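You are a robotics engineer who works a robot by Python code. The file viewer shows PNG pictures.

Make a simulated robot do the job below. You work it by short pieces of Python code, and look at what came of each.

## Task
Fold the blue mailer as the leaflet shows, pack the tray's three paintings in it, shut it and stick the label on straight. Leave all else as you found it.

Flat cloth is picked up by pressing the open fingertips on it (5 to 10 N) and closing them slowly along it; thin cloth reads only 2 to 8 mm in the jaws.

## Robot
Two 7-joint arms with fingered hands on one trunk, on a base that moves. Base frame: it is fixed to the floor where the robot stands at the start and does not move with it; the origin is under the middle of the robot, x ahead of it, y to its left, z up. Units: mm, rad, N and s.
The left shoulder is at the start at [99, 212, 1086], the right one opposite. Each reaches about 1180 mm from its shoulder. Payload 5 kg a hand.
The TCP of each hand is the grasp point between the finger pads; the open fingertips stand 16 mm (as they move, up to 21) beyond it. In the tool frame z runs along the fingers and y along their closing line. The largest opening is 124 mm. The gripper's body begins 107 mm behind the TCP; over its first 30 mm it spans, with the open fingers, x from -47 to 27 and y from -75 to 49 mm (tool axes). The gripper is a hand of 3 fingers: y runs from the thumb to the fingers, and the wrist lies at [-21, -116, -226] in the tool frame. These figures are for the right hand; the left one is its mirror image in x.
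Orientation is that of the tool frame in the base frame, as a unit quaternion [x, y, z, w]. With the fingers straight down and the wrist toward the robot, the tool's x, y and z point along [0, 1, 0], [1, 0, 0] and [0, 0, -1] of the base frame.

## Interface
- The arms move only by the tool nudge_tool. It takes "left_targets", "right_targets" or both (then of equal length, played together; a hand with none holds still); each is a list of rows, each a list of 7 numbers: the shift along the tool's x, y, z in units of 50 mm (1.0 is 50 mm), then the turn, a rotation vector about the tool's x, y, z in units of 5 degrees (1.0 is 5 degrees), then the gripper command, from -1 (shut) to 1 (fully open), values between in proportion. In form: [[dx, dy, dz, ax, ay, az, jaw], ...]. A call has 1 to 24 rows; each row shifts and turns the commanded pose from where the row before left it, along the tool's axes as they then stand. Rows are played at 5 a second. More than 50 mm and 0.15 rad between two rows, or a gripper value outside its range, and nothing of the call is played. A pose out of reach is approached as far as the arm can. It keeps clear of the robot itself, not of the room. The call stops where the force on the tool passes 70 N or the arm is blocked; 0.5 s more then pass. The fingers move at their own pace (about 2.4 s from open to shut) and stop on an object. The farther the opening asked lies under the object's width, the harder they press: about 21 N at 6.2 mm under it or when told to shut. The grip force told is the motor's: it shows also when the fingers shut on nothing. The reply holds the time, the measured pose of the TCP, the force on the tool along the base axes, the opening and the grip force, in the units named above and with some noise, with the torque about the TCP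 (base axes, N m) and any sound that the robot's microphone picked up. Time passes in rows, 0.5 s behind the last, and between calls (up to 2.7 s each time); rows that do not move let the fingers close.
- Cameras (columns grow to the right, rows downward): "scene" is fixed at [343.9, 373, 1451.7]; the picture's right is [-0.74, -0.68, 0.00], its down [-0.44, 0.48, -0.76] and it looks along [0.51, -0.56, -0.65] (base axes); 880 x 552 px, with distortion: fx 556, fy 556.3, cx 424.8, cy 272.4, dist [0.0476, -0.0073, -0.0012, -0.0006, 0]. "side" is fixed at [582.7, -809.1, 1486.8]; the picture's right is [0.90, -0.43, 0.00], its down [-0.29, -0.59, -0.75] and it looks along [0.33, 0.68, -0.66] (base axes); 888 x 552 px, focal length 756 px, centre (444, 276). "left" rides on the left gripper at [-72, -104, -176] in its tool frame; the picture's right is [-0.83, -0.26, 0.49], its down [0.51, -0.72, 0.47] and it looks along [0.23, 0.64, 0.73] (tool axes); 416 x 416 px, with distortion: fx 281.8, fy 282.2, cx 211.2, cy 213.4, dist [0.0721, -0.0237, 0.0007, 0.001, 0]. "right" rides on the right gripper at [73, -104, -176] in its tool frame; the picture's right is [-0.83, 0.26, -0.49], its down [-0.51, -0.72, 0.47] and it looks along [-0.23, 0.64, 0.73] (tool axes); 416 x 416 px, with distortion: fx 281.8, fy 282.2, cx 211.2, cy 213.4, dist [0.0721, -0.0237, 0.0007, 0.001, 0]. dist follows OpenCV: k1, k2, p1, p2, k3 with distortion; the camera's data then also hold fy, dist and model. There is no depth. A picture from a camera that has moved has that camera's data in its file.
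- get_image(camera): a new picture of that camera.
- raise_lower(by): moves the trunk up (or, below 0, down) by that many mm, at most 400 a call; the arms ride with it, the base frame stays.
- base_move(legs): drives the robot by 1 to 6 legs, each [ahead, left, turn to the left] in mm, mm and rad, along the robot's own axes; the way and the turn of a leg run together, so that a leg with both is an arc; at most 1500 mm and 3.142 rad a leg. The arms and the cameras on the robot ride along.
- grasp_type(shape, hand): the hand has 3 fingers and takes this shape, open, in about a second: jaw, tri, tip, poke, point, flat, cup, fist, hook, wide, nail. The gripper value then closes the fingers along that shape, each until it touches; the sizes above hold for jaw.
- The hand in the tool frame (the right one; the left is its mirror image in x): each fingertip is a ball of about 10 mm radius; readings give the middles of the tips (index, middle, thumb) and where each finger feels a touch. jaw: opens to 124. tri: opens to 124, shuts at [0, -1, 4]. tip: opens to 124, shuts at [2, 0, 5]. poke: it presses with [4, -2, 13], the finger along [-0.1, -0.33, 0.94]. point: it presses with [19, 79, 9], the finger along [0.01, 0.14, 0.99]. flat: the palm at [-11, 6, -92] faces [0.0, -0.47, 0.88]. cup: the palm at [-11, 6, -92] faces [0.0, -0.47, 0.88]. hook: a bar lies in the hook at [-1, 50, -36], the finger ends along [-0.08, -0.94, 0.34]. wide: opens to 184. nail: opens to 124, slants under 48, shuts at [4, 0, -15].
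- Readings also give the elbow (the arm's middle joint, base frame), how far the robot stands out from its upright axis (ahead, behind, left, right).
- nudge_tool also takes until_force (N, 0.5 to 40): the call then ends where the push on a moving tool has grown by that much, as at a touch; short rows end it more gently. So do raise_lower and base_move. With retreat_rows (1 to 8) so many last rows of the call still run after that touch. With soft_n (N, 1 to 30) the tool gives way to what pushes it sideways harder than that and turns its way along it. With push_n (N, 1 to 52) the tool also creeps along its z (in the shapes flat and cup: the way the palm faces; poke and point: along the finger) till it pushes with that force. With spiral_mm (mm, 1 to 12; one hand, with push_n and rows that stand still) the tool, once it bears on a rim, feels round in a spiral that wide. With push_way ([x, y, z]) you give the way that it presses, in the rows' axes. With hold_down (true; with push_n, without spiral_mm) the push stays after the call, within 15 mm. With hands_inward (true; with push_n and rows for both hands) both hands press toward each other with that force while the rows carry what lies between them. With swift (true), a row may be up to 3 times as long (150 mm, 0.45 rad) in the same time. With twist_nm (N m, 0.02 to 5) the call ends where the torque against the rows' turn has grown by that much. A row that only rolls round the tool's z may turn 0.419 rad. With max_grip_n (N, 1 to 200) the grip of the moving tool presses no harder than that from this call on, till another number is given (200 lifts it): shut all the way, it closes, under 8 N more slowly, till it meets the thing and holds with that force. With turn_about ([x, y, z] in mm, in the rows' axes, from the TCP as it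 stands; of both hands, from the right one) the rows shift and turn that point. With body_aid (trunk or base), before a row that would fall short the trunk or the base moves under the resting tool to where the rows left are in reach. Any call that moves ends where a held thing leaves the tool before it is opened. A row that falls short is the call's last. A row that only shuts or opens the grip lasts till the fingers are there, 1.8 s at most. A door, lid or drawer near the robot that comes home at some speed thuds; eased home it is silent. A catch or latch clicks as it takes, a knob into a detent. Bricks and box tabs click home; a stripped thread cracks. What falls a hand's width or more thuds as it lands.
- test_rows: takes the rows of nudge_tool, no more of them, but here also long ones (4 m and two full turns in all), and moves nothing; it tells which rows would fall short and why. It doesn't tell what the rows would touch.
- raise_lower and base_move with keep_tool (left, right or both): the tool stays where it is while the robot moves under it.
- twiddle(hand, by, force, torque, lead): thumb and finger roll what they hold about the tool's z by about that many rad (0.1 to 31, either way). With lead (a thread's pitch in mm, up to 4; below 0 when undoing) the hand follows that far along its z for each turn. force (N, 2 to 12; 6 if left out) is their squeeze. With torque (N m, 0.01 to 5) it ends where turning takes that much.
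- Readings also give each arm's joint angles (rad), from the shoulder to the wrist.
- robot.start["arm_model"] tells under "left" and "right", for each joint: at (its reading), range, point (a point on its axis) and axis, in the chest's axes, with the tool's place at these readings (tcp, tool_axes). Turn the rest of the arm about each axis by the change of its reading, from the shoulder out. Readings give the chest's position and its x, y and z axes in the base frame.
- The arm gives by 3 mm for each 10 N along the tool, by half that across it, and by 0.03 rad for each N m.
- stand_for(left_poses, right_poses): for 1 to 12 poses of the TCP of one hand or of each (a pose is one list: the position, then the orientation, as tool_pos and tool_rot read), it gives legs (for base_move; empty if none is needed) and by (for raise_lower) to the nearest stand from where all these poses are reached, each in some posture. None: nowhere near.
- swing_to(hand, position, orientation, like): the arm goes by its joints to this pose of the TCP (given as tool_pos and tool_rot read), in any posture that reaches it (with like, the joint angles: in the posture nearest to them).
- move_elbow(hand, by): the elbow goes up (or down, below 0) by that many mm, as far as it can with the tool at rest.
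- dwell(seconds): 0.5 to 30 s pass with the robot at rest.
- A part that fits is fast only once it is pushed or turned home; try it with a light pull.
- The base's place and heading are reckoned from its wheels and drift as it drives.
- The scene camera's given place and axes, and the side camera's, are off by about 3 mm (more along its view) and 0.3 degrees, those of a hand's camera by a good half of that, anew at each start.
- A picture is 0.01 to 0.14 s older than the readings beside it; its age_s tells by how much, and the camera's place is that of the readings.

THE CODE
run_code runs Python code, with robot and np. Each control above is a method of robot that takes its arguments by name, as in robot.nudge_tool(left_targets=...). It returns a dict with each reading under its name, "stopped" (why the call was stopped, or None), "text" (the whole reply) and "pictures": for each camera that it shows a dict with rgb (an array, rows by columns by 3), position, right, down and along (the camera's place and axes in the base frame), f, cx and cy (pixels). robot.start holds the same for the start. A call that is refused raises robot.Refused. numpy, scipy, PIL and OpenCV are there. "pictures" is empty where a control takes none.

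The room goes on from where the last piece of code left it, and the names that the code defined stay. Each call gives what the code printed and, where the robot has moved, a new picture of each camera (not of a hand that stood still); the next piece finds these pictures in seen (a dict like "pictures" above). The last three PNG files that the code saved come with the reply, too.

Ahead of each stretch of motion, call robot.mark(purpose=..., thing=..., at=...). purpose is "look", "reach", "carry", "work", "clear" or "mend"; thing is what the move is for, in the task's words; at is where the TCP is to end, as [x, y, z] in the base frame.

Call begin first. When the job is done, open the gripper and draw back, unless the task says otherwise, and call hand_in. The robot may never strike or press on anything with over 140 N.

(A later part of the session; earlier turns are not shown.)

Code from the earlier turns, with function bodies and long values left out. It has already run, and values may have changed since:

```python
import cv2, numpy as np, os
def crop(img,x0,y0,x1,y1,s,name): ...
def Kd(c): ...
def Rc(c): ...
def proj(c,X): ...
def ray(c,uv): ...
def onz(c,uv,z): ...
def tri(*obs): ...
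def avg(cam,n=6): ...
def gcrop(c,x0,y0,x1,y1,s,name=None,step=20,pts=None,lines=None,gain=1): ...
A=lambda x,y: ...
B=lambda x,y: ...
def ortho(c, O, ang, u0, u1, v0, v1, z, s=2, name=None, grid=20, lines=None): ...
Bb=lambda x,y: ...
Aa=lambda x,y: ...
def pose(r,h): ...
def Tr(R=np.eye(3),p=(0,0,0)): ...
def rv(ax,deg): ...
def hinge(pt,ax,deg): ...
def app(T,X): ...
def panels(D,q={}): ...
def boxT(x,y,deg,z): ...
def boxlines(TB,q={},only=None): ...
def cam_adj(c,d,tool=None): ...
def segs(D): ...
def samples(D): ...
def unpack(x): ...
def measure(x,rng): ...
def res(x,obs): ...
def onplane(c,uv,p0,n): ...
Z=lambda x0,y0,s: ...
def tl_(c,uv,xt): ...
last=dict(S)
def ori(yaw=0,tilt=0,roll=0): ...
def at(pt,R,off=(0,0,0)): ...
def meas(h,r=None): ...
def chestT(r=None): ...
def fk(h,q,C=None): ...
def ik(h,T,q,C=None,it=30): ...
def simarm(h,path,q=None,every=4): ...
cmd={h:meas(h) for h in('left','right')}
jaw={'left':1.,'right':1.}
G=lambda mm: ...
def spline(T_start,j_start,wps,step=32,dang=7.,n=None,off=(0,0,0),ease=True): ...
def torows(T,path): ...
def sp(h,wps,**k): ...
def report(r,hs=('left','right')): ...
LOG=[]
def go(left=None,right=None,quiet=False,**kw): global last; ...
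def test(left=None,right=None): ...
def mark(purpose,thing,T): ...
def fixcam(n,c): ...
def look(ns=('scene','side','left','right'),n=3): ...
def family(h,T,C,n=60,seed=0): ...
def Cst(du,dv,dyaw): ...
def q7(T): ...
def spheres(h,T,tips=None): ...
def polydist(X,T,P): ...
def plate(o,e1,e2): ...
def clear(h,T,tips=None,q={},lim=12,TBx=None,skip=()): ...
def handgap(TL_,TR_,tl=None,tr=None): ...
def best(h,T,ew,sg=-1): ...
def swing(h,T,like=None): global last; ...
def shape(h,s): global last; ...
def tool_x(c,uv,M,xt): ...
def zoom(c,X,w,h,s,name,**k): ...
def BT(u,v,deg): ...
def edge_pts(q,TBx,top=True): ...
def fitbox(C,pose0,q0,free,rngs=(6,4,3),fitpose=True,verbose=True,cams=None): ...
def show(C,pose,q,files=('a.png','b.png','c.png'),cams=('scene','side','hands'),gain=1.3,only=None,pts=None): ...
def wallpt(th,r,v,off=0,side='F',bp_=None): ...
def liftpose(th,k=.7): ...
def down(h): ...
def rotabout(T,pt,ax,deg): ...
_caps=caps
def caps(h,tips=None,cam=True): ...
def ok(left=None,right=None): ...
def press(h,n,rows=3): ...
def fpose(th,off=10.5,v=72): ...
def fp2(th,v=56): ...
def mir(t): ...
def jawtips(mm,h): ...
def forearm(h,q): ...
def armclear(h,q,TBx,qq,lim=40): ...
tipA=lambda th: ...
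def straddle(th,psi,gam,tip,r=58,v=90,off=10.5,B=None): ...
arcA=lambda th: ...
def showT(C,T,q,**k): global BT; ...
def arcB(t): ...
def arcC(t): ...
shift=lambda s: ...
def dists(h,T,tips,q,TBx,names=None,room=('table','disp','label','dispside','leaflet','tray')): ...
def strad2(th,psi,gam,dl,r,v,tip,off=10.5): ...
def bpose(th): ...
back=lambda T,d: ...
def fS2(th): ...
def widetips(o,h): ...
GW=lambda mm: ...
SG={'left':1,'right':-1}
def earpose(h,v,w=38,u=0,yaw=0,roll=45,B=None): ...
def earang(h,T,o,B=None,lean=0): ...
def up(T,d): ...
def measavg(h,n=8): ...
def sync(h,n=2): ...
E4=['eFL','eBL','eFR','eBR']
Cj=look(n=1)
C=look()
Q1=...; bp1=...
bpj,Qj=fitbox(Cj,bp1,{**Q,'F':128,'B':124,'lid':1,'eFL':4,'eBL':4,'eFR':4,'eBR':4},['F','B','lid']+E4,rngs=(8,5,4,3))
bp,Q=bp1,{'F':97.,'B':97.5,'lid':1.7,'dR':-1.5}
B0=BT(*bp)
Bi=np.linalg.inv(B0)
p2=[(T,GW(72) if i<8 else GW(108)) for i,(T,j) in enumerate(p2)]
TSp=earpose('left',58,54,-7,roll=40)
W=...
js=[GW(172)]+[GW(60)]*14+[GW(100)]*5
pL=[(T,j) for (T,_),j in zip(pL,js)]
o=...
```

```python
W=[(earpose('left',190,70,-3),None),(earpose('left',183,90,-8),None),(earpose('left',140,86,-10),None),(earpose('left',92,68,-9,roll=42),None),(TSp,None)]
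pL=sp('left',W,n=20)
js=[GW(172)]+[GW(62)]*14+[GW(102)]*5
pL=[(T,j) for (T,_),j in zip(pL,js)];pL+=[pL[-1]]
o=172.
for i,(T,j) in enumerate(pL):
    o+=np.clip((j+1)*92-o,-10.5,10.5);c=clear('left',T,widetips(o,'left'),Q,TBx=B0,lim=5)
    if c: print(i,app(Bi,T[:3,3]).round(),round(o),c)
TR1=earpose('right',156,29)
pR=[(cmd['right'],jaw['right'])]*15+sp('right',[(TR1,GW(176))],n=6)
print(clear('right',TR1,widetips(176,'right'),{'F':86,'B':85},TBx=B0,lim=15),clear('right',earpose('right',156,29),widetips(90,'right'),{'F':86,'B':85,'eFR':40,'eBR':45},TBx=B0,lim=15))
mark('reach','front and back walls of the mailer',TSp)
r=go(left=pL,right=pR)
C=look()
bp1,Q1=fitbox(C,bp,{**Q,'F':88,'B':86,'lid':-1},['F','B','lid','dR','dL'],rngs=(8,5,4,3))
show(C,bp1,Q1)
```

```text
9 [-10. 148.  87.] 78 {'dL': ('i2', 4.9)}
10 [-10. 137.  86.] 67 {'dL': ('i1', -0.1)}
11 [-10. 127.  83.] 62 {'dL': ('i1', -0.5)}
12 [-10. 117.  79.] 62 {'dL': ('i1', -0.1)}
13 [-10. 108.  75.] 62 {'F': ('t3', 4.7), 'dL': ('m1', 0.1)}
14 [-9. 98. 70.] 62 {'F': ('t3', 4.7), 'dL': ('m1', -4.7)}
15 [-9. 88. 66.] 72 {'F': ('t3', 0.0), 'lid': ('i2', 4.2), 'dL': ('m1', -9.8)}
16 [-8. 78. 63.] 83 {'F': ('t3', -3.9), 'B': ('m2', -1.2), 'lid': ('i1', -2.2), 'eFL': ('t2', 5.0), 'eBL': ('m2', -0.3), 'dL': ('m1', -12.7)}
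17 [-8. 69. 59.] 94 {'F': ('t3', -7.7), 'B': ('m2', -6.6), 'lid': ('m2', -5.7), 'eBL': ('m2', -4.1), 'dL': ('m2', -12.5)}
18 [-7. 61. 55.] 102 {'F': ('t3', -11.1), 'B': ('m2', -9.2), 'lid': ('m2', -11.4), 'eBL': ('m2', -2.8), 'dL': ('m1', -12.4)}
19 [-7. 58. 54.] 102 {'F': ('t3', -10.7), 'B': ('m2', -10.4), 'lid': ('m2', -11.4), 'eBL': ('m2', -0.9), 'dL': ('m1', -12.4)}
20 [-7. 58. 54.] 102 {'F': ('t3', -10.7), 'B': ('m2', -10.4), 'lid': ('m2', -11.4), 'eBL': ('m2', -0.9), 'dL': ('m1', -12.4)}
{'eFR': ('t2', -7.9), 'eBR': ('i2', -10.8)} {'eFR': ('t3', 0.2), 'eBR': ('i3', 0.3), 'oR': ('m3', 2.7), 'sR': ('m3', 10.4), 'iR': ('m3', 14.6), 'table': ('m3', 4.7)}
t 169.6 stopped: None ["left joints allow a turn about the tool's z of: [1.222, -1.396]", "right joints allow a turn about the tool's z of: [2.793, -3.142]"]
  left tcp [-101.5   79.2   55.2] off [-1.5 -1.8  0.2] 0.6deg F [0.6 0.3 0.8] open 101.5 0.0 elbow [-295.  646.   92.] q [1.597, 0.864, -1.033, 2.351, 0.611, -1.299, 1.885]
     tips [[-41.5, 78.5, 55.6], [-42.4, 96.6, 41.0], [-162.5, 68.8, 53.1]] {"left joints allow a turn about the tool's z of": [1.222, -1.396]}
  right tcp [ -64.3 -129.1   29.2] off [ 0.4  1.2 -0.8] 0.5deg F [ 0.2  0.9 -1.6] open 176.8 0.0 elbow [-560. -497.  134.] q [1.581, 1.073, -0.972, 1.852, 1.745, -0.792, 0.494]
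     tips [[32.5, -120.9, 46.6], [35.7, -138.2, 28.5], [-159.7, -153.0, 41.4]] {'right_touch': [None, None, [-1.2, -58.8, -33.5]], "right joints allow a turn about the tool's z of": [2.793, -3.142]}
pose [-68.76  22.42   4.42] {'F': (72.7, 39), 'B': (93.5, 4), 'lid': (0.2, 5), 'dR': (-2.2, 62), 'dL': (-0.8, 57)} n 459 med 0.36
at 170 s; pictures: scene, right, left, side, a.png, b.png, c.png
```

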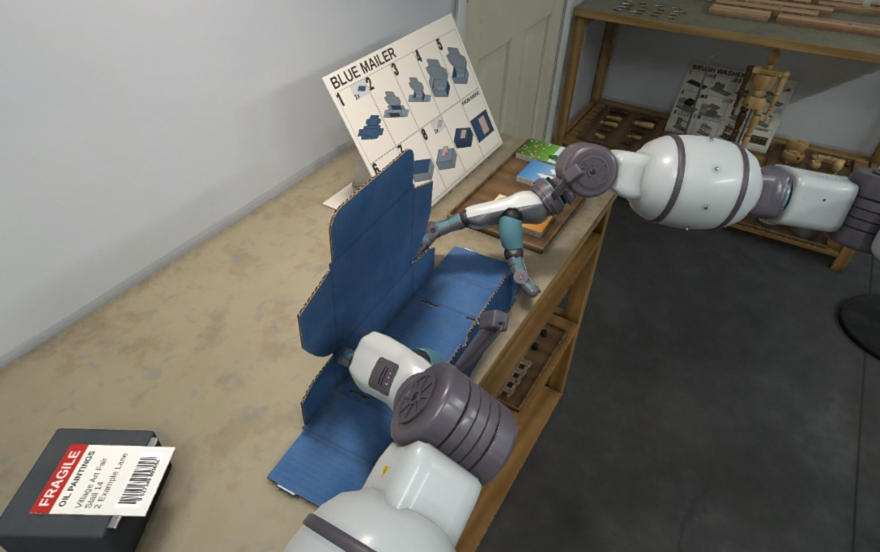

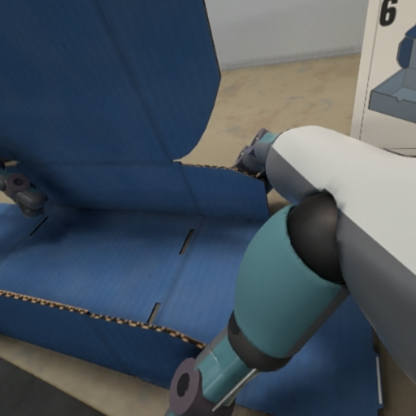

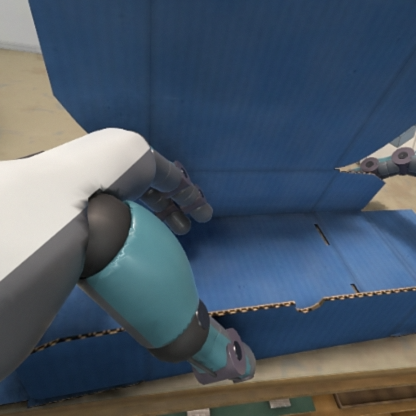

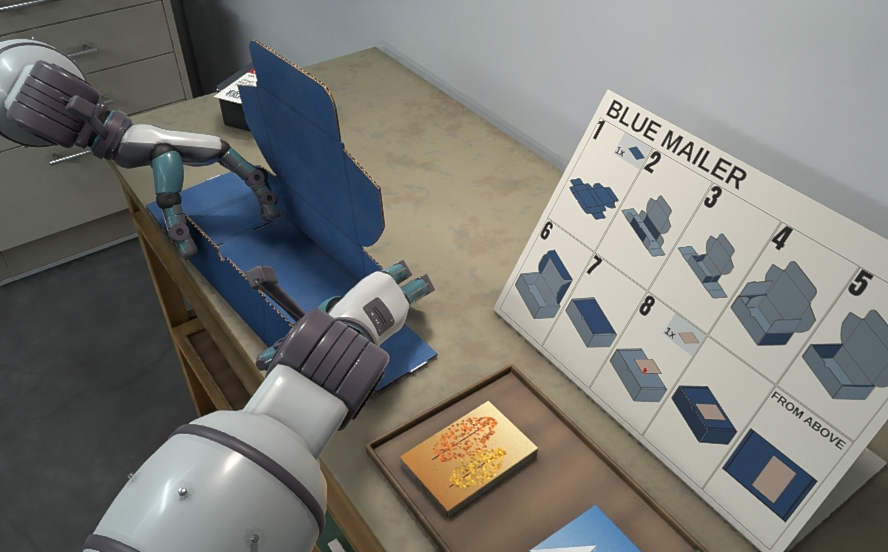

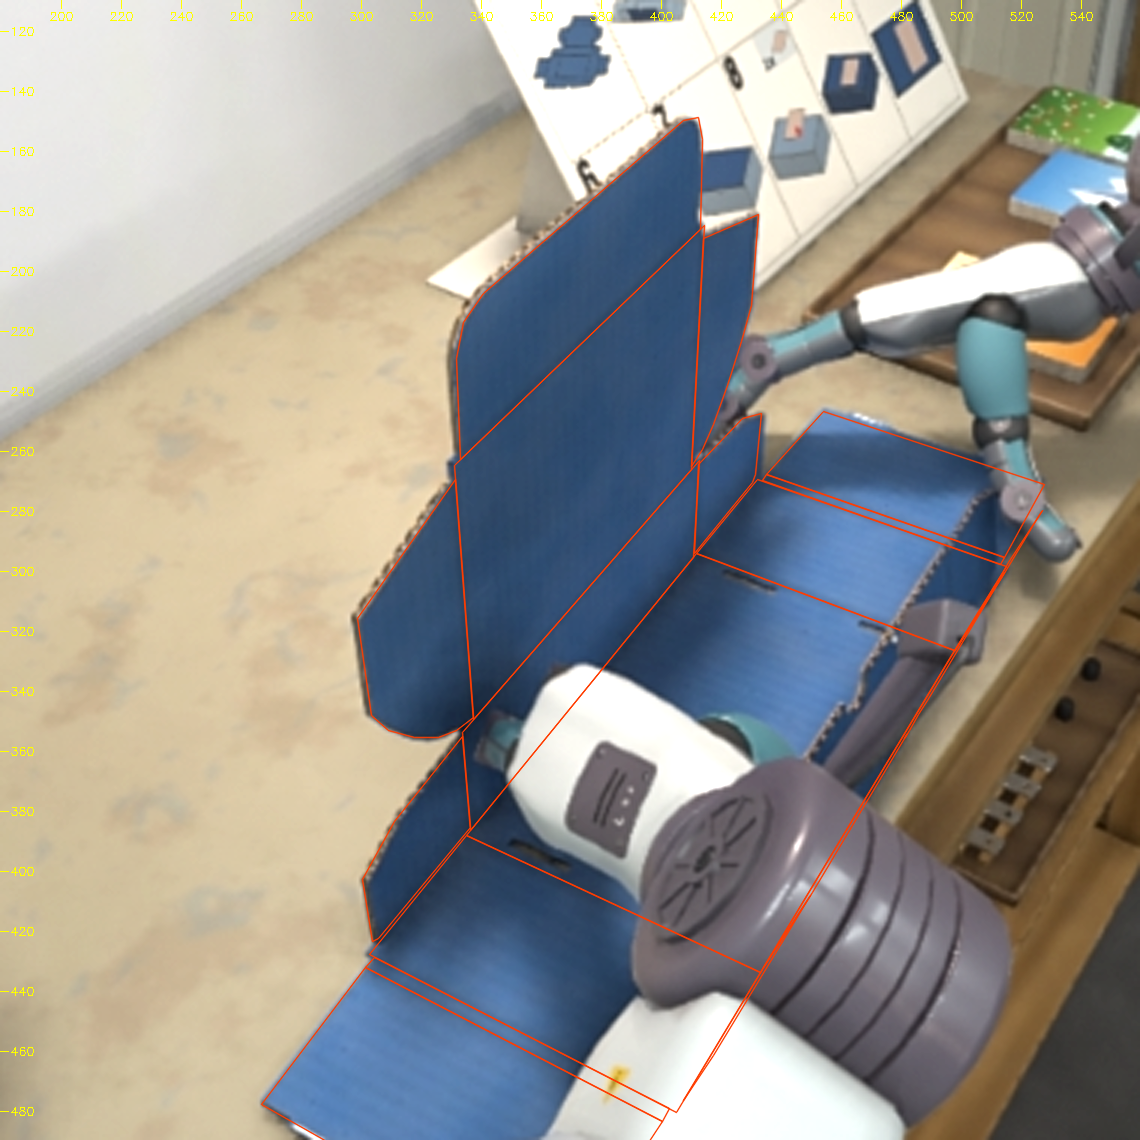

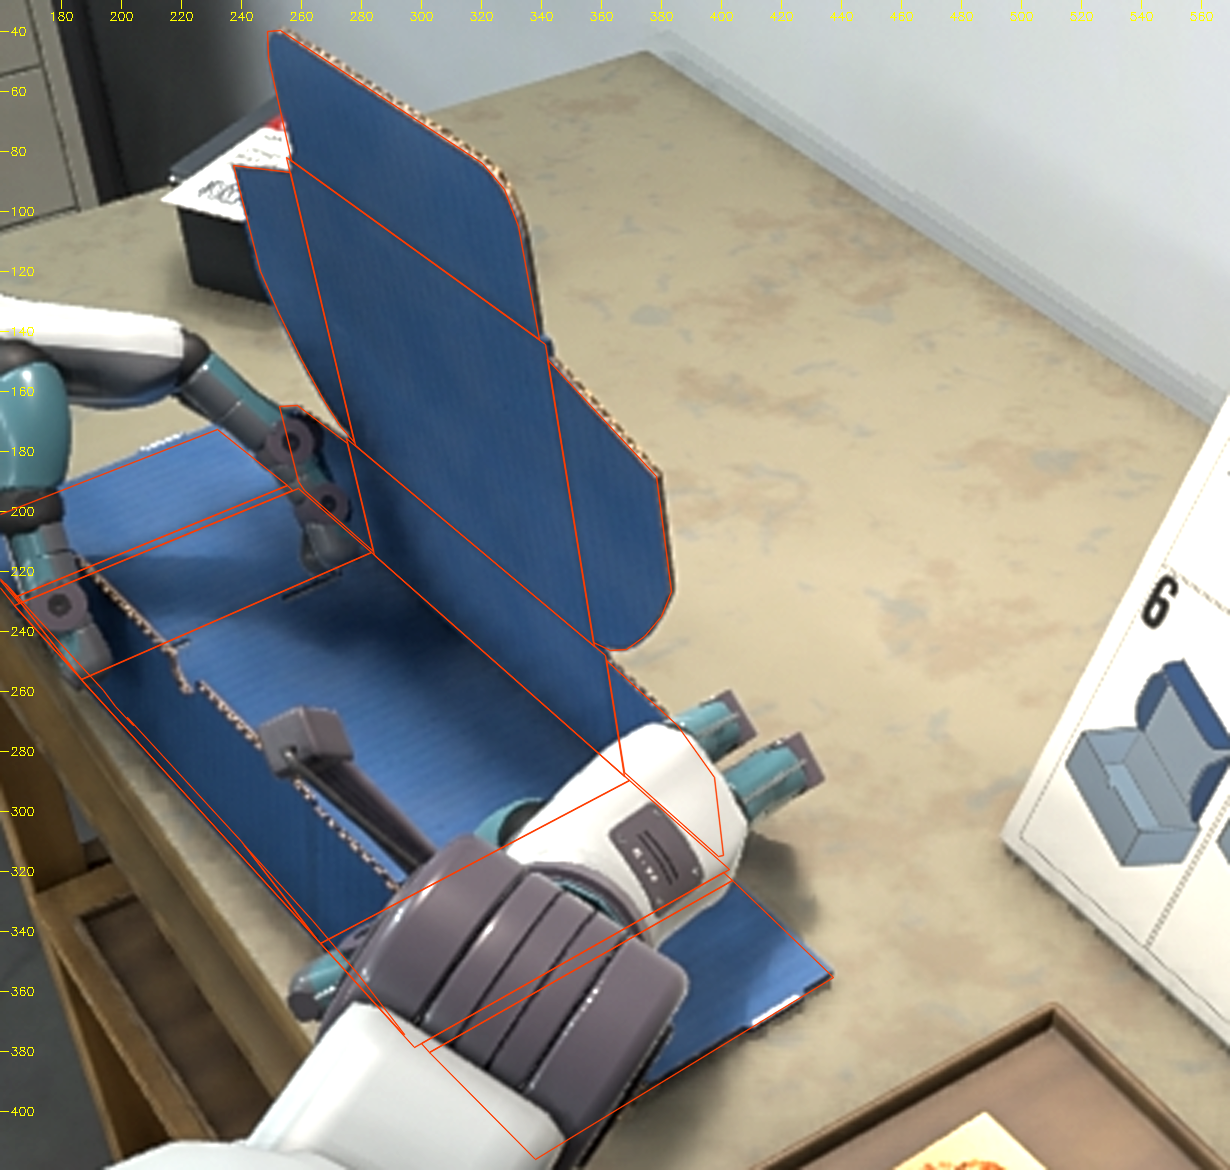

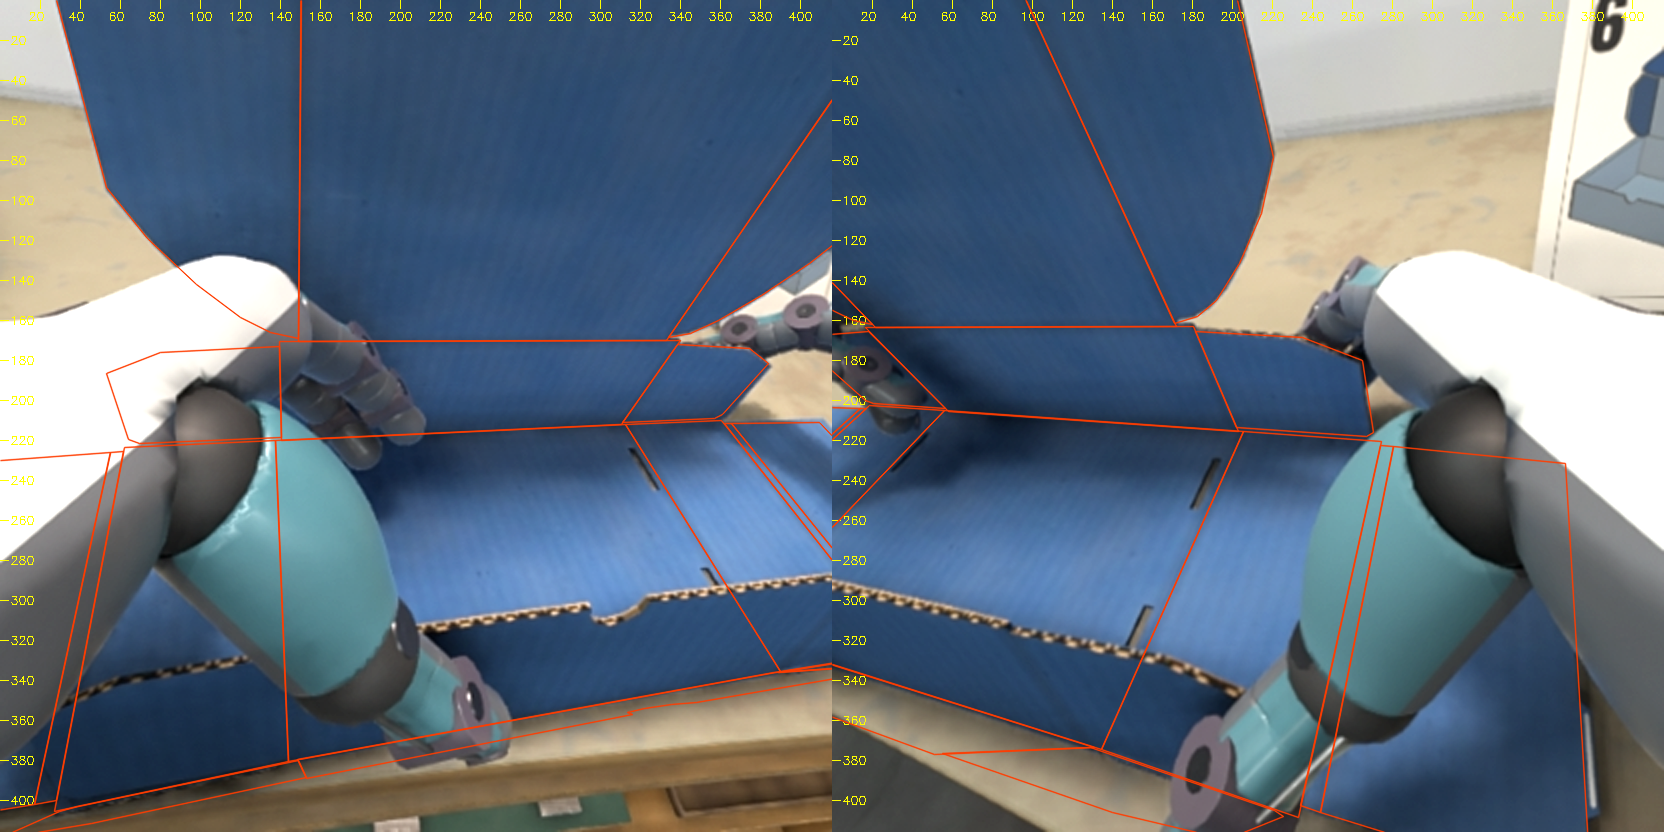

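```python
bp1,Q1=fitbox(C,bp1,{**Q1,'F':102},['F','B','lid','dR','dL','eFR','eBR','oL','oR','iL','iR'],rngs=(5,4,3))
def capl(h):
    M=meas(h);return [app(M,np.array([a,b])) for a,b,r in caps(h,last[h+'_fingertips'])[:9]]
print(last['left_fingertips'],last['right_fingertips'])
L_=capl('left')+capl('right')
gcrop(C['scene'],400,170,560,310,7,'a.png',lines=L_,gain=1.3)
gcrop(C['side'],130,120,310,280,6,'b.png',lines=L_,gain=1.3)
show(C,bp1,Q1,files=('c.png',),cams=('hands',))
```

```text
pose [-68.99  22.42   4.47] {'F': (102.2, 75), 'B': (92.8, 4), 'lid': (0.9, 5), 'dR': (-1.8, 62), 'dL': (-0.6, 57), 'eFR': (-1.7, 21), 'eBR': (1.8, 46), 'oL': (0.1, 14), 'oR': (-0.2, 15), 'iL': (1.7, 47), 'iR': (2.5, 62)} n 501 med 0.18
[[-7.1, 59.4, 4.8], [16.2, 60.9, 4.3], [-0.1, -61.8, 3.5]] [[9.3, 97.1, -14.9], [-15.9, 98.1, -14.5], [0.4, -97.6, -17.2]]
at 170 s; pictures: a.png, b.png, c.png
```

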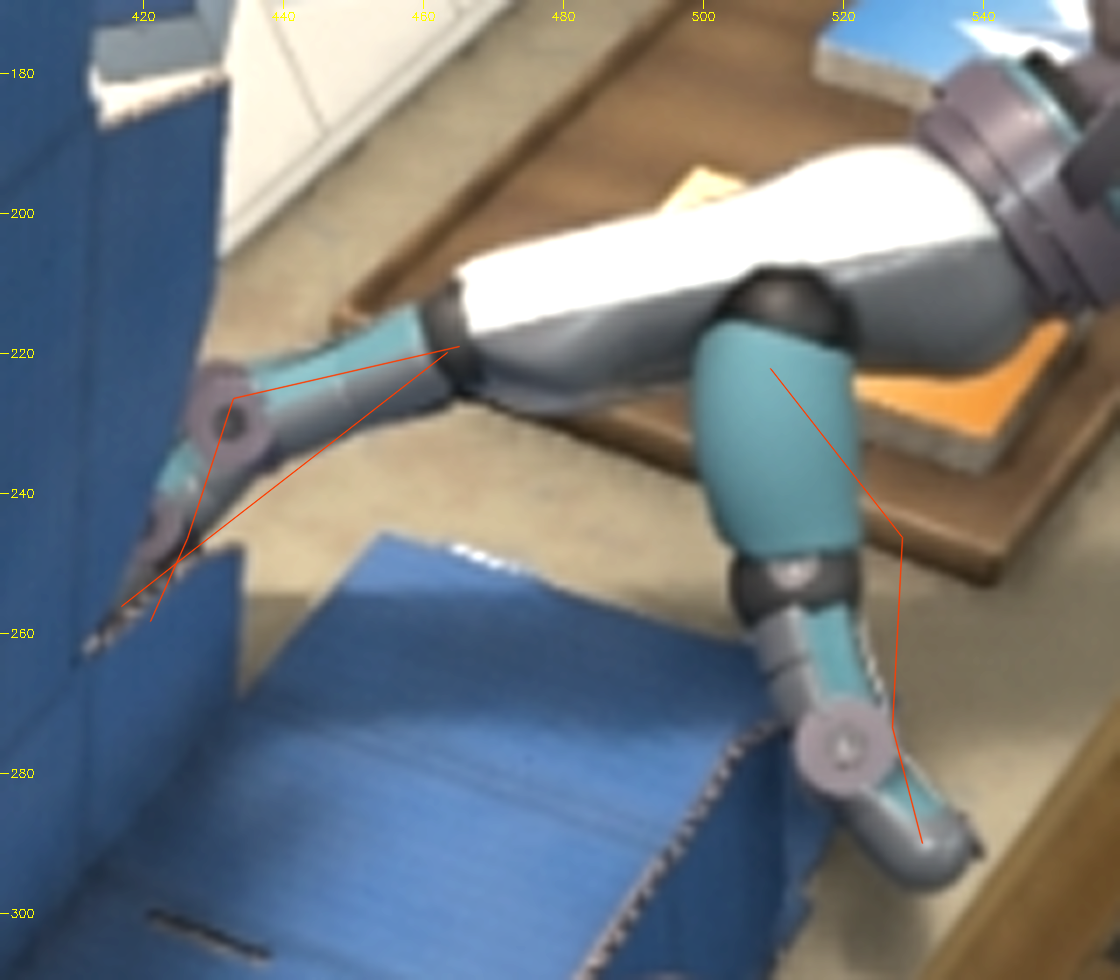

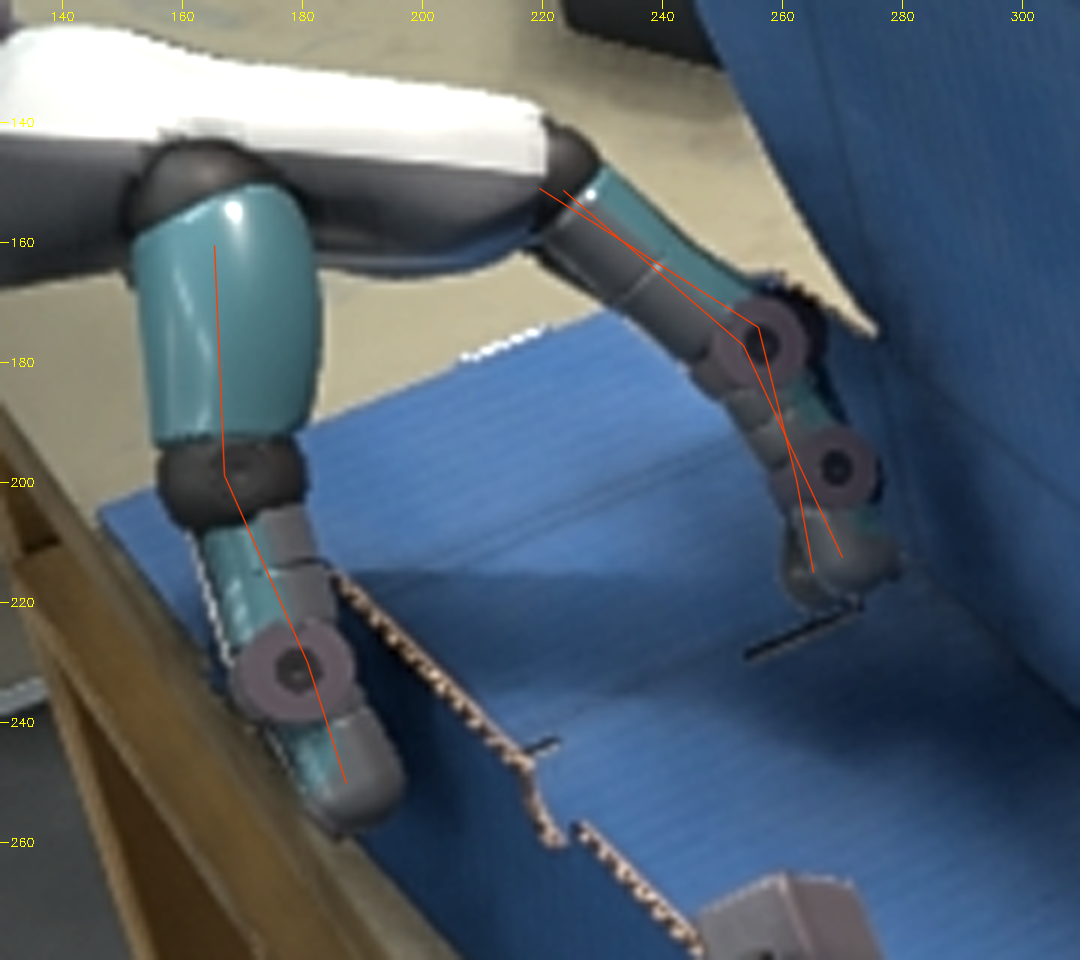

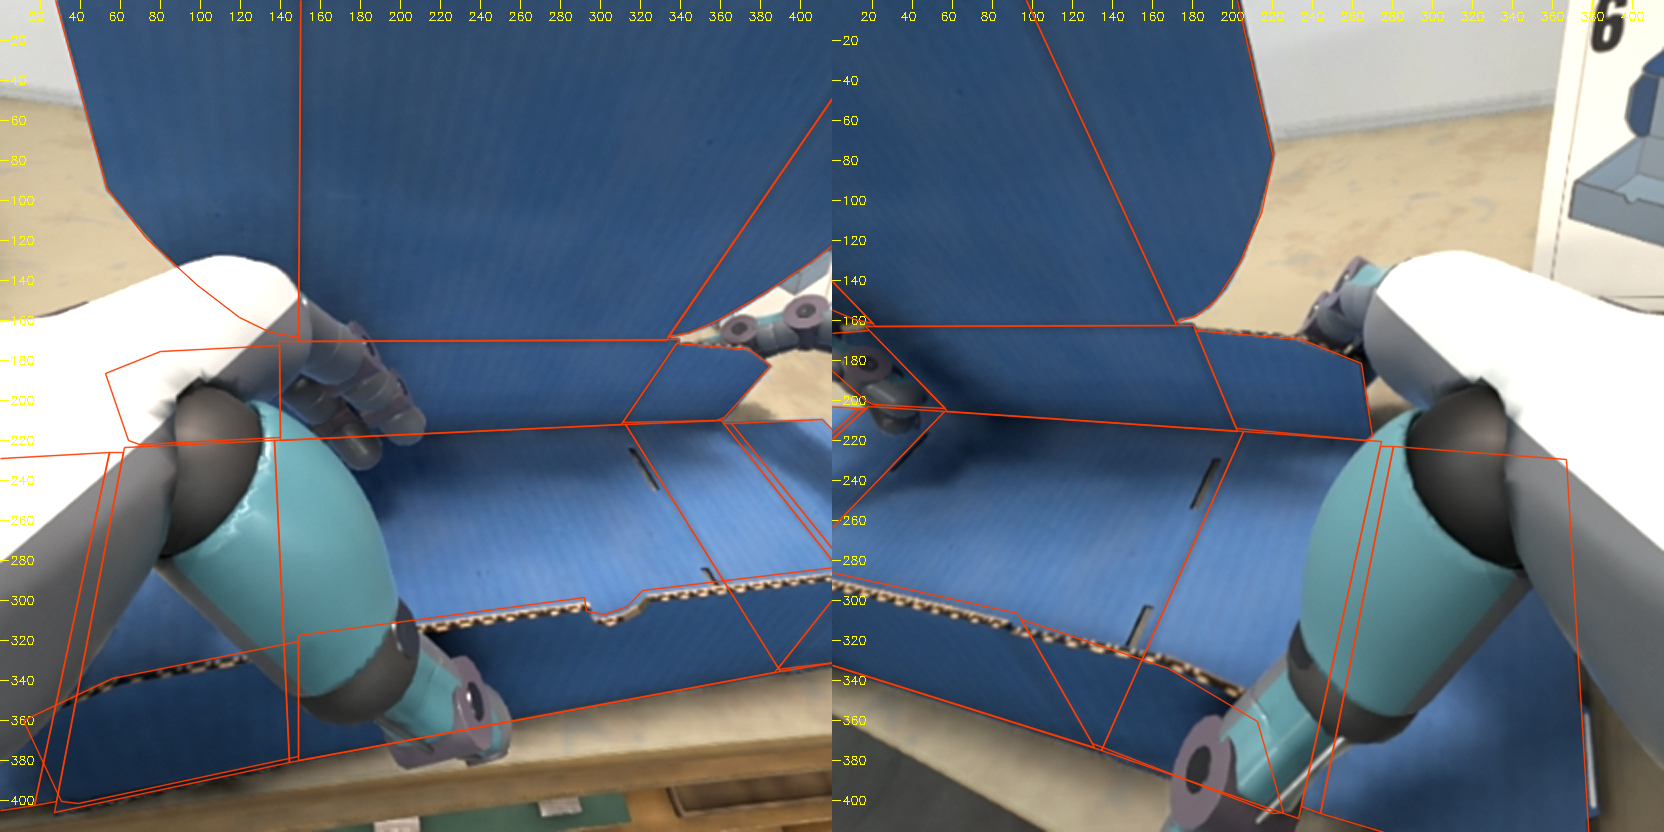

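```python
MR=meas('right')
J=[]
for px in((513,252),(520.3,276.5),(531,290)):
    o_,d_=ray(C['scene'],px) if isinstance(ray(C['scene'],px),tuple) else (C['scene']['position'],ray(C['scene'],px))
    o2=app(np.linalg.inv(MR),o_);d2=MR[:3,:3].T@d_;J.append(o2-d2*(o2[0]-(-8 if px[0]==520.3 else 0)*-1)/d2[0]);print(J[-1].round(1))
_caps_flat=caps
def caps(h,tips=None,cam=True):
    if tips is None: return _caps(h,tips,cam)
    m=np.array([-1,1,1]) if h=='left' else np.ones(3);t=np.array(tips,float)*m
    if t[2][0]>30 or t[1][2]<-45: return _caps_flat(h,tips,cam)
    C_=_caps(h,tips,cam)
    if t[2][1]<-72:
        s=min(1.15,(-72-t[2][1])/26);C0=_caps('right',[[9,71,4],[-16,72,5],[0,-72,2.]],cam)
        mcp=C0[6][1]*(1-s)+np.array([0,-55,-67.])*s;ip=C0[7][1]*(1-s)+np.array([0,-74,-31.])*s
        C_[6:9]=[(C0[6][0]*m,mcp*m,19),(mcp*m,ip*m,13),(ip*m,t[2]*m,12)]
    return C_
bp=bp1;B0=BT(*bp);Bi=np.linalg.inv(B0);Q={'F':100.,'B':93.,'lid':.9,'dR':-1.8};Qr={**Q,'F':97.5,'B':97.5}
print('R now',clear('right',MR,last['right_fingertips'],Q,TBx=B0,lim=10),'L now',clear('left',meas('left'),last['left_fingertips'],Q,TBx=B0,lim=10))
def eptilt(h,v,w,u,roll,tilt): return B0@at((u,SG[h]*v,w),ori(0,tilt,-SG[h]*roll))
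print(app(Bi,cmd['left'][:3,3]),app(Bi,cmd['right'][:3,3]))
TSp=eptilt('left',52,52,-7,40,0)
W=[(eptilt('left',64,78,-33,40,0),None),(eptilt('left',66,93,-33,40,2),None),(eptilt('left',60,91,-21,40,6),None),(eptilt('left',54,66,-16,40,4),None),(eptilt('left',52,54,-12,40,1),None),(TSp,None)]
pL=sp('left',W[:2],n=4,ease=False)+spline(W[1][0],0,W[2:3],n=5,ease=False)+spline(W[2][0],0,W[3:5],n=4,ease=False)+spline(W[4][0],0,W[5:],n=6,ease=False)
js=[GW(102)]*3+[GW(38)]*9+[GW(100)]*7
pL=[(T,j) for (T,_),j in zip(pL,js)]
o=102.
for i,(T,j) in enumerate(pL):
    o+=np.clip((j+1)*92-o,-10.5,10.5);print(i,app(Bi,T[:3,3]).round(),round(o),clear('left',T,widetips(o,'left'),Qr if i>3 else Q,TBx=B0,lim=9))
TR1=earpose('right',168,28)
for o in(177,160,145,130,110): print(o,earang('right',TR1,o),clear('right',TR1,widetips(o,'right'),{'F':88,'B':87},TBx=B0,lim=9))
```

```text
[  0.  -52.  -66.4]
[  8.  -76.2 -32. ]
[  0.  -97.2 -17.1]
R now {'eFR': ('t2', -4.1), 'eBR': ('i2', -3.6)} L now {'F': ('t2', 6.1)}
[-26.33269594  60.76282544  54.        ] [  -7.62305638 -152.53262549   29.        ]
0 [-30.  62.  63.] 102 {}
1 [-33.  63.  73.] 102 {}
2 [-33.  65.  83.] 102 {}
3 [-33.  66.  93.] 92 {}
4 [-31.  65.  93.] 81 {'dL': ('m1', 7.6)}
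5 [-28.  64.  92.] 70 {'F': ('t3', 5.5), 'dL': ('m1', 8.3)}
6 [-26.  62.  92.] 60 {'F': ('t3', 4.2)}
7 [-23.  61.  91.] 50 {'F': ('t3', 6.3)}
8 [-21.  60.  91.] 39 {}
9 [-19.  57.  81.] 38 {'F': ('t3', 7.6)}
10 [-17.  55.  72.] 38 {'F': ('t3', 6.0)}
11 [-15.  53.  63.] 38 {'F': ('t2', 3.8)}
12 [-12.  52.  54.] 49 {'F': ('t2', 1.0), 'B': ('m1', 6.0), 'lid': ('m1', 2.3), 'dL': ('m1', 2.7)}
13 [-11.  52.  54.] 59 {'F': ('t2', -1.2), 'B': ('m1', 2.8), 'lid': ('m1', -1.8), 'eBL': ('m1', 7.8), 'dL': ('m1', -1.5)}
14 [-10.  52.  53.] 70 {'F': ('t2', -3.4), 'B': ('m2', -0.3), 'lid': ('m1', -5.6), 'eBL': ('m1', 5.6), 'dL': ('m1', -5.3)}
15 [-10.  52.  53.] 80 {'F': ('t2', -6.1), 'B': ('m2', -3.5), 'lid': ('m1', -9.0), 'eBL': ('m1', 4.2), 'dL': ('m1', -8.8)}
16 [-9. 52. 53.] 90 {'F': ('t2', -8.7), 'B': ('m2', -6.3), 'lid': ('m1', -12.1), 'eBL': ('m2', 3.3), 'dL': ('m1', -12.0)}
17 [-8. 52. 52.] 100 {'F': ('t2', -11.0), 'B': ('m2', -9.7), 'lid': ('m2', -12.2), 'eBL': ('m2', 2.4), 'dL': ('m1', -11.9)}
18 [-7. 52. 52.] 100 {'F': ('t2', -10.1), 'B': ('m2', -10.6), 'lid': ('m2', -12.9), 'eBL': ('m2', 2.2), 'dL': ('m1', -12.8)}
177 [(-7, 68, 43), (-6, 84, 26), (-9, 76, 39)] {'eFR': ('t3', -3.0), 'eBR': ('i2', -0.3)}
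160 [(-1, 61, 38), (-1, 77, 20), (-3, 68, 33)] {'eFR': ('t3', -8.9), 'eBR': ('i2', -9.4)}
145 [(6, 56, 34), (4, 73, 16), (4, 63, 29)] {'eFR': ('t3', -11.7), 'eBR': ('i3', -11.0), 'oR': ('m3', 5.6), 'sR': ('m3', 6.7), 'iR': ('m3', 8.2), 'table': ('m3', 6.9)}
130 [(13, 53, 32), (10, 70, 14), (11, 60, 27)] {'eFR': ('t3', -10.5), 'eBR': ('m3', -8.8), 'oR': ('m3', 2.4), 'sR': ('m3', 3.0), 'iR': ('m3', 5.6), 'table': ('m3', 4.4)}
110 [(24, 53, 31), (18, 71, 13), (21, 61, 26)] {'eFR': ('t3', -0.4), 'eBR': ('m3', -0.3), 'oR': ('m3', 1.7), 'sR': ('m3', 2.5), 'iR': ('m3', 5.5), 'table': ('m3', 3.7)}
at 170 s; pictures: none, as the robot has not moved
```

```python
W=[(eptilt('left',64,80,-33,40,0),None),(eptilt('left',66,98,-33,40,2),None),(eptilt('left',60,96,-21,40,6),None),(eptilt('left',54,68,-16,40,4),None),(eptilt('left',52,54,-12,40,1),None),(TSp,None)]
pL=sp('left',W[:2],n=4,ease=False)+spline(W[1][0],0,W[2:3],n=5,ease=False)+spline(W[2][0],0,W[3:5],n=4,ease=False)+spline(W[4][0],0,W[5:],n=6,ease=False)
js=[GW(102)]*3+[GW(38)]*9+[GW(100)]*7
pL=[(T,j) for (T,_),j in zip(pL,js)]
TR1=earpose('right',169,33)
pR=sp('right',[(earpose('right',171,33,-5),GW(184)),(TR1,None)],n=6)
pR=[(T,1.) for T,j in pR]
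mark('mend','front and back walls of the mailer',TSp)
r=go(left=pL,right=pR)
C=look()
bp1,Q1=fitbox(C,bp,{**Q,'F':88,'B':88,'lid':-1},['F','B','lid','dR','dL'],rngs=(6,4,3))
show(C,bp1,Q1)
```

```text
t 173.8 stopped: None ["left joints allow a turn about the tool's z of: [1.047, -1.396]", "right joints allow a turn about the tool's z of: [2.793, -3.142]"]
  left tcp [-79.   71.8  51.1] off [ 1.  -1.9 -1.9] 0.4deg F [-0.2 -0.2  0.5] open 100.1 0.0 elbow [-288.  643.   95.] q [1.606, 0.857, -1.037, 2.283, 0.646, -1.222, 1.806]
     tips [[-22.0, 65.1, 52.2], [-22.4, 85.2, 37.5], [-134.7, 64.3, 46.9]] {"left joints allow a turn about the tool's z of": [1.047, -1.396]}
  right tcp [ -55.8 -144.4   35.4] off [0.  1.6 1.4] 0.5deg F [ 0.6  0.1 -0.5] open 184.0 0.2 elbow [-564. -502.  142.] q [1.593, 1.091, -0.986, 1.841, 1.728, -0.768, 0.529]
     tips [[45.3, -144.5, 55.7], [47.1, -161.1, 37.1], [-158.9, -166.4, 49.5]] {"right joints allow a turn about the tool's z of": [2.793, -3.142]}
pose [-71.31  23.42   3.92] {'F': (87.4, 76), 'B': (85.0, 3), 'lid': (0.8, 9), 'dR': (-2.1, 69), 'dL': (-0.7, 53)} n 527 med 0.4
at 174 s; pictures: scene, right, left, side, a.png, b.png, c.png
```

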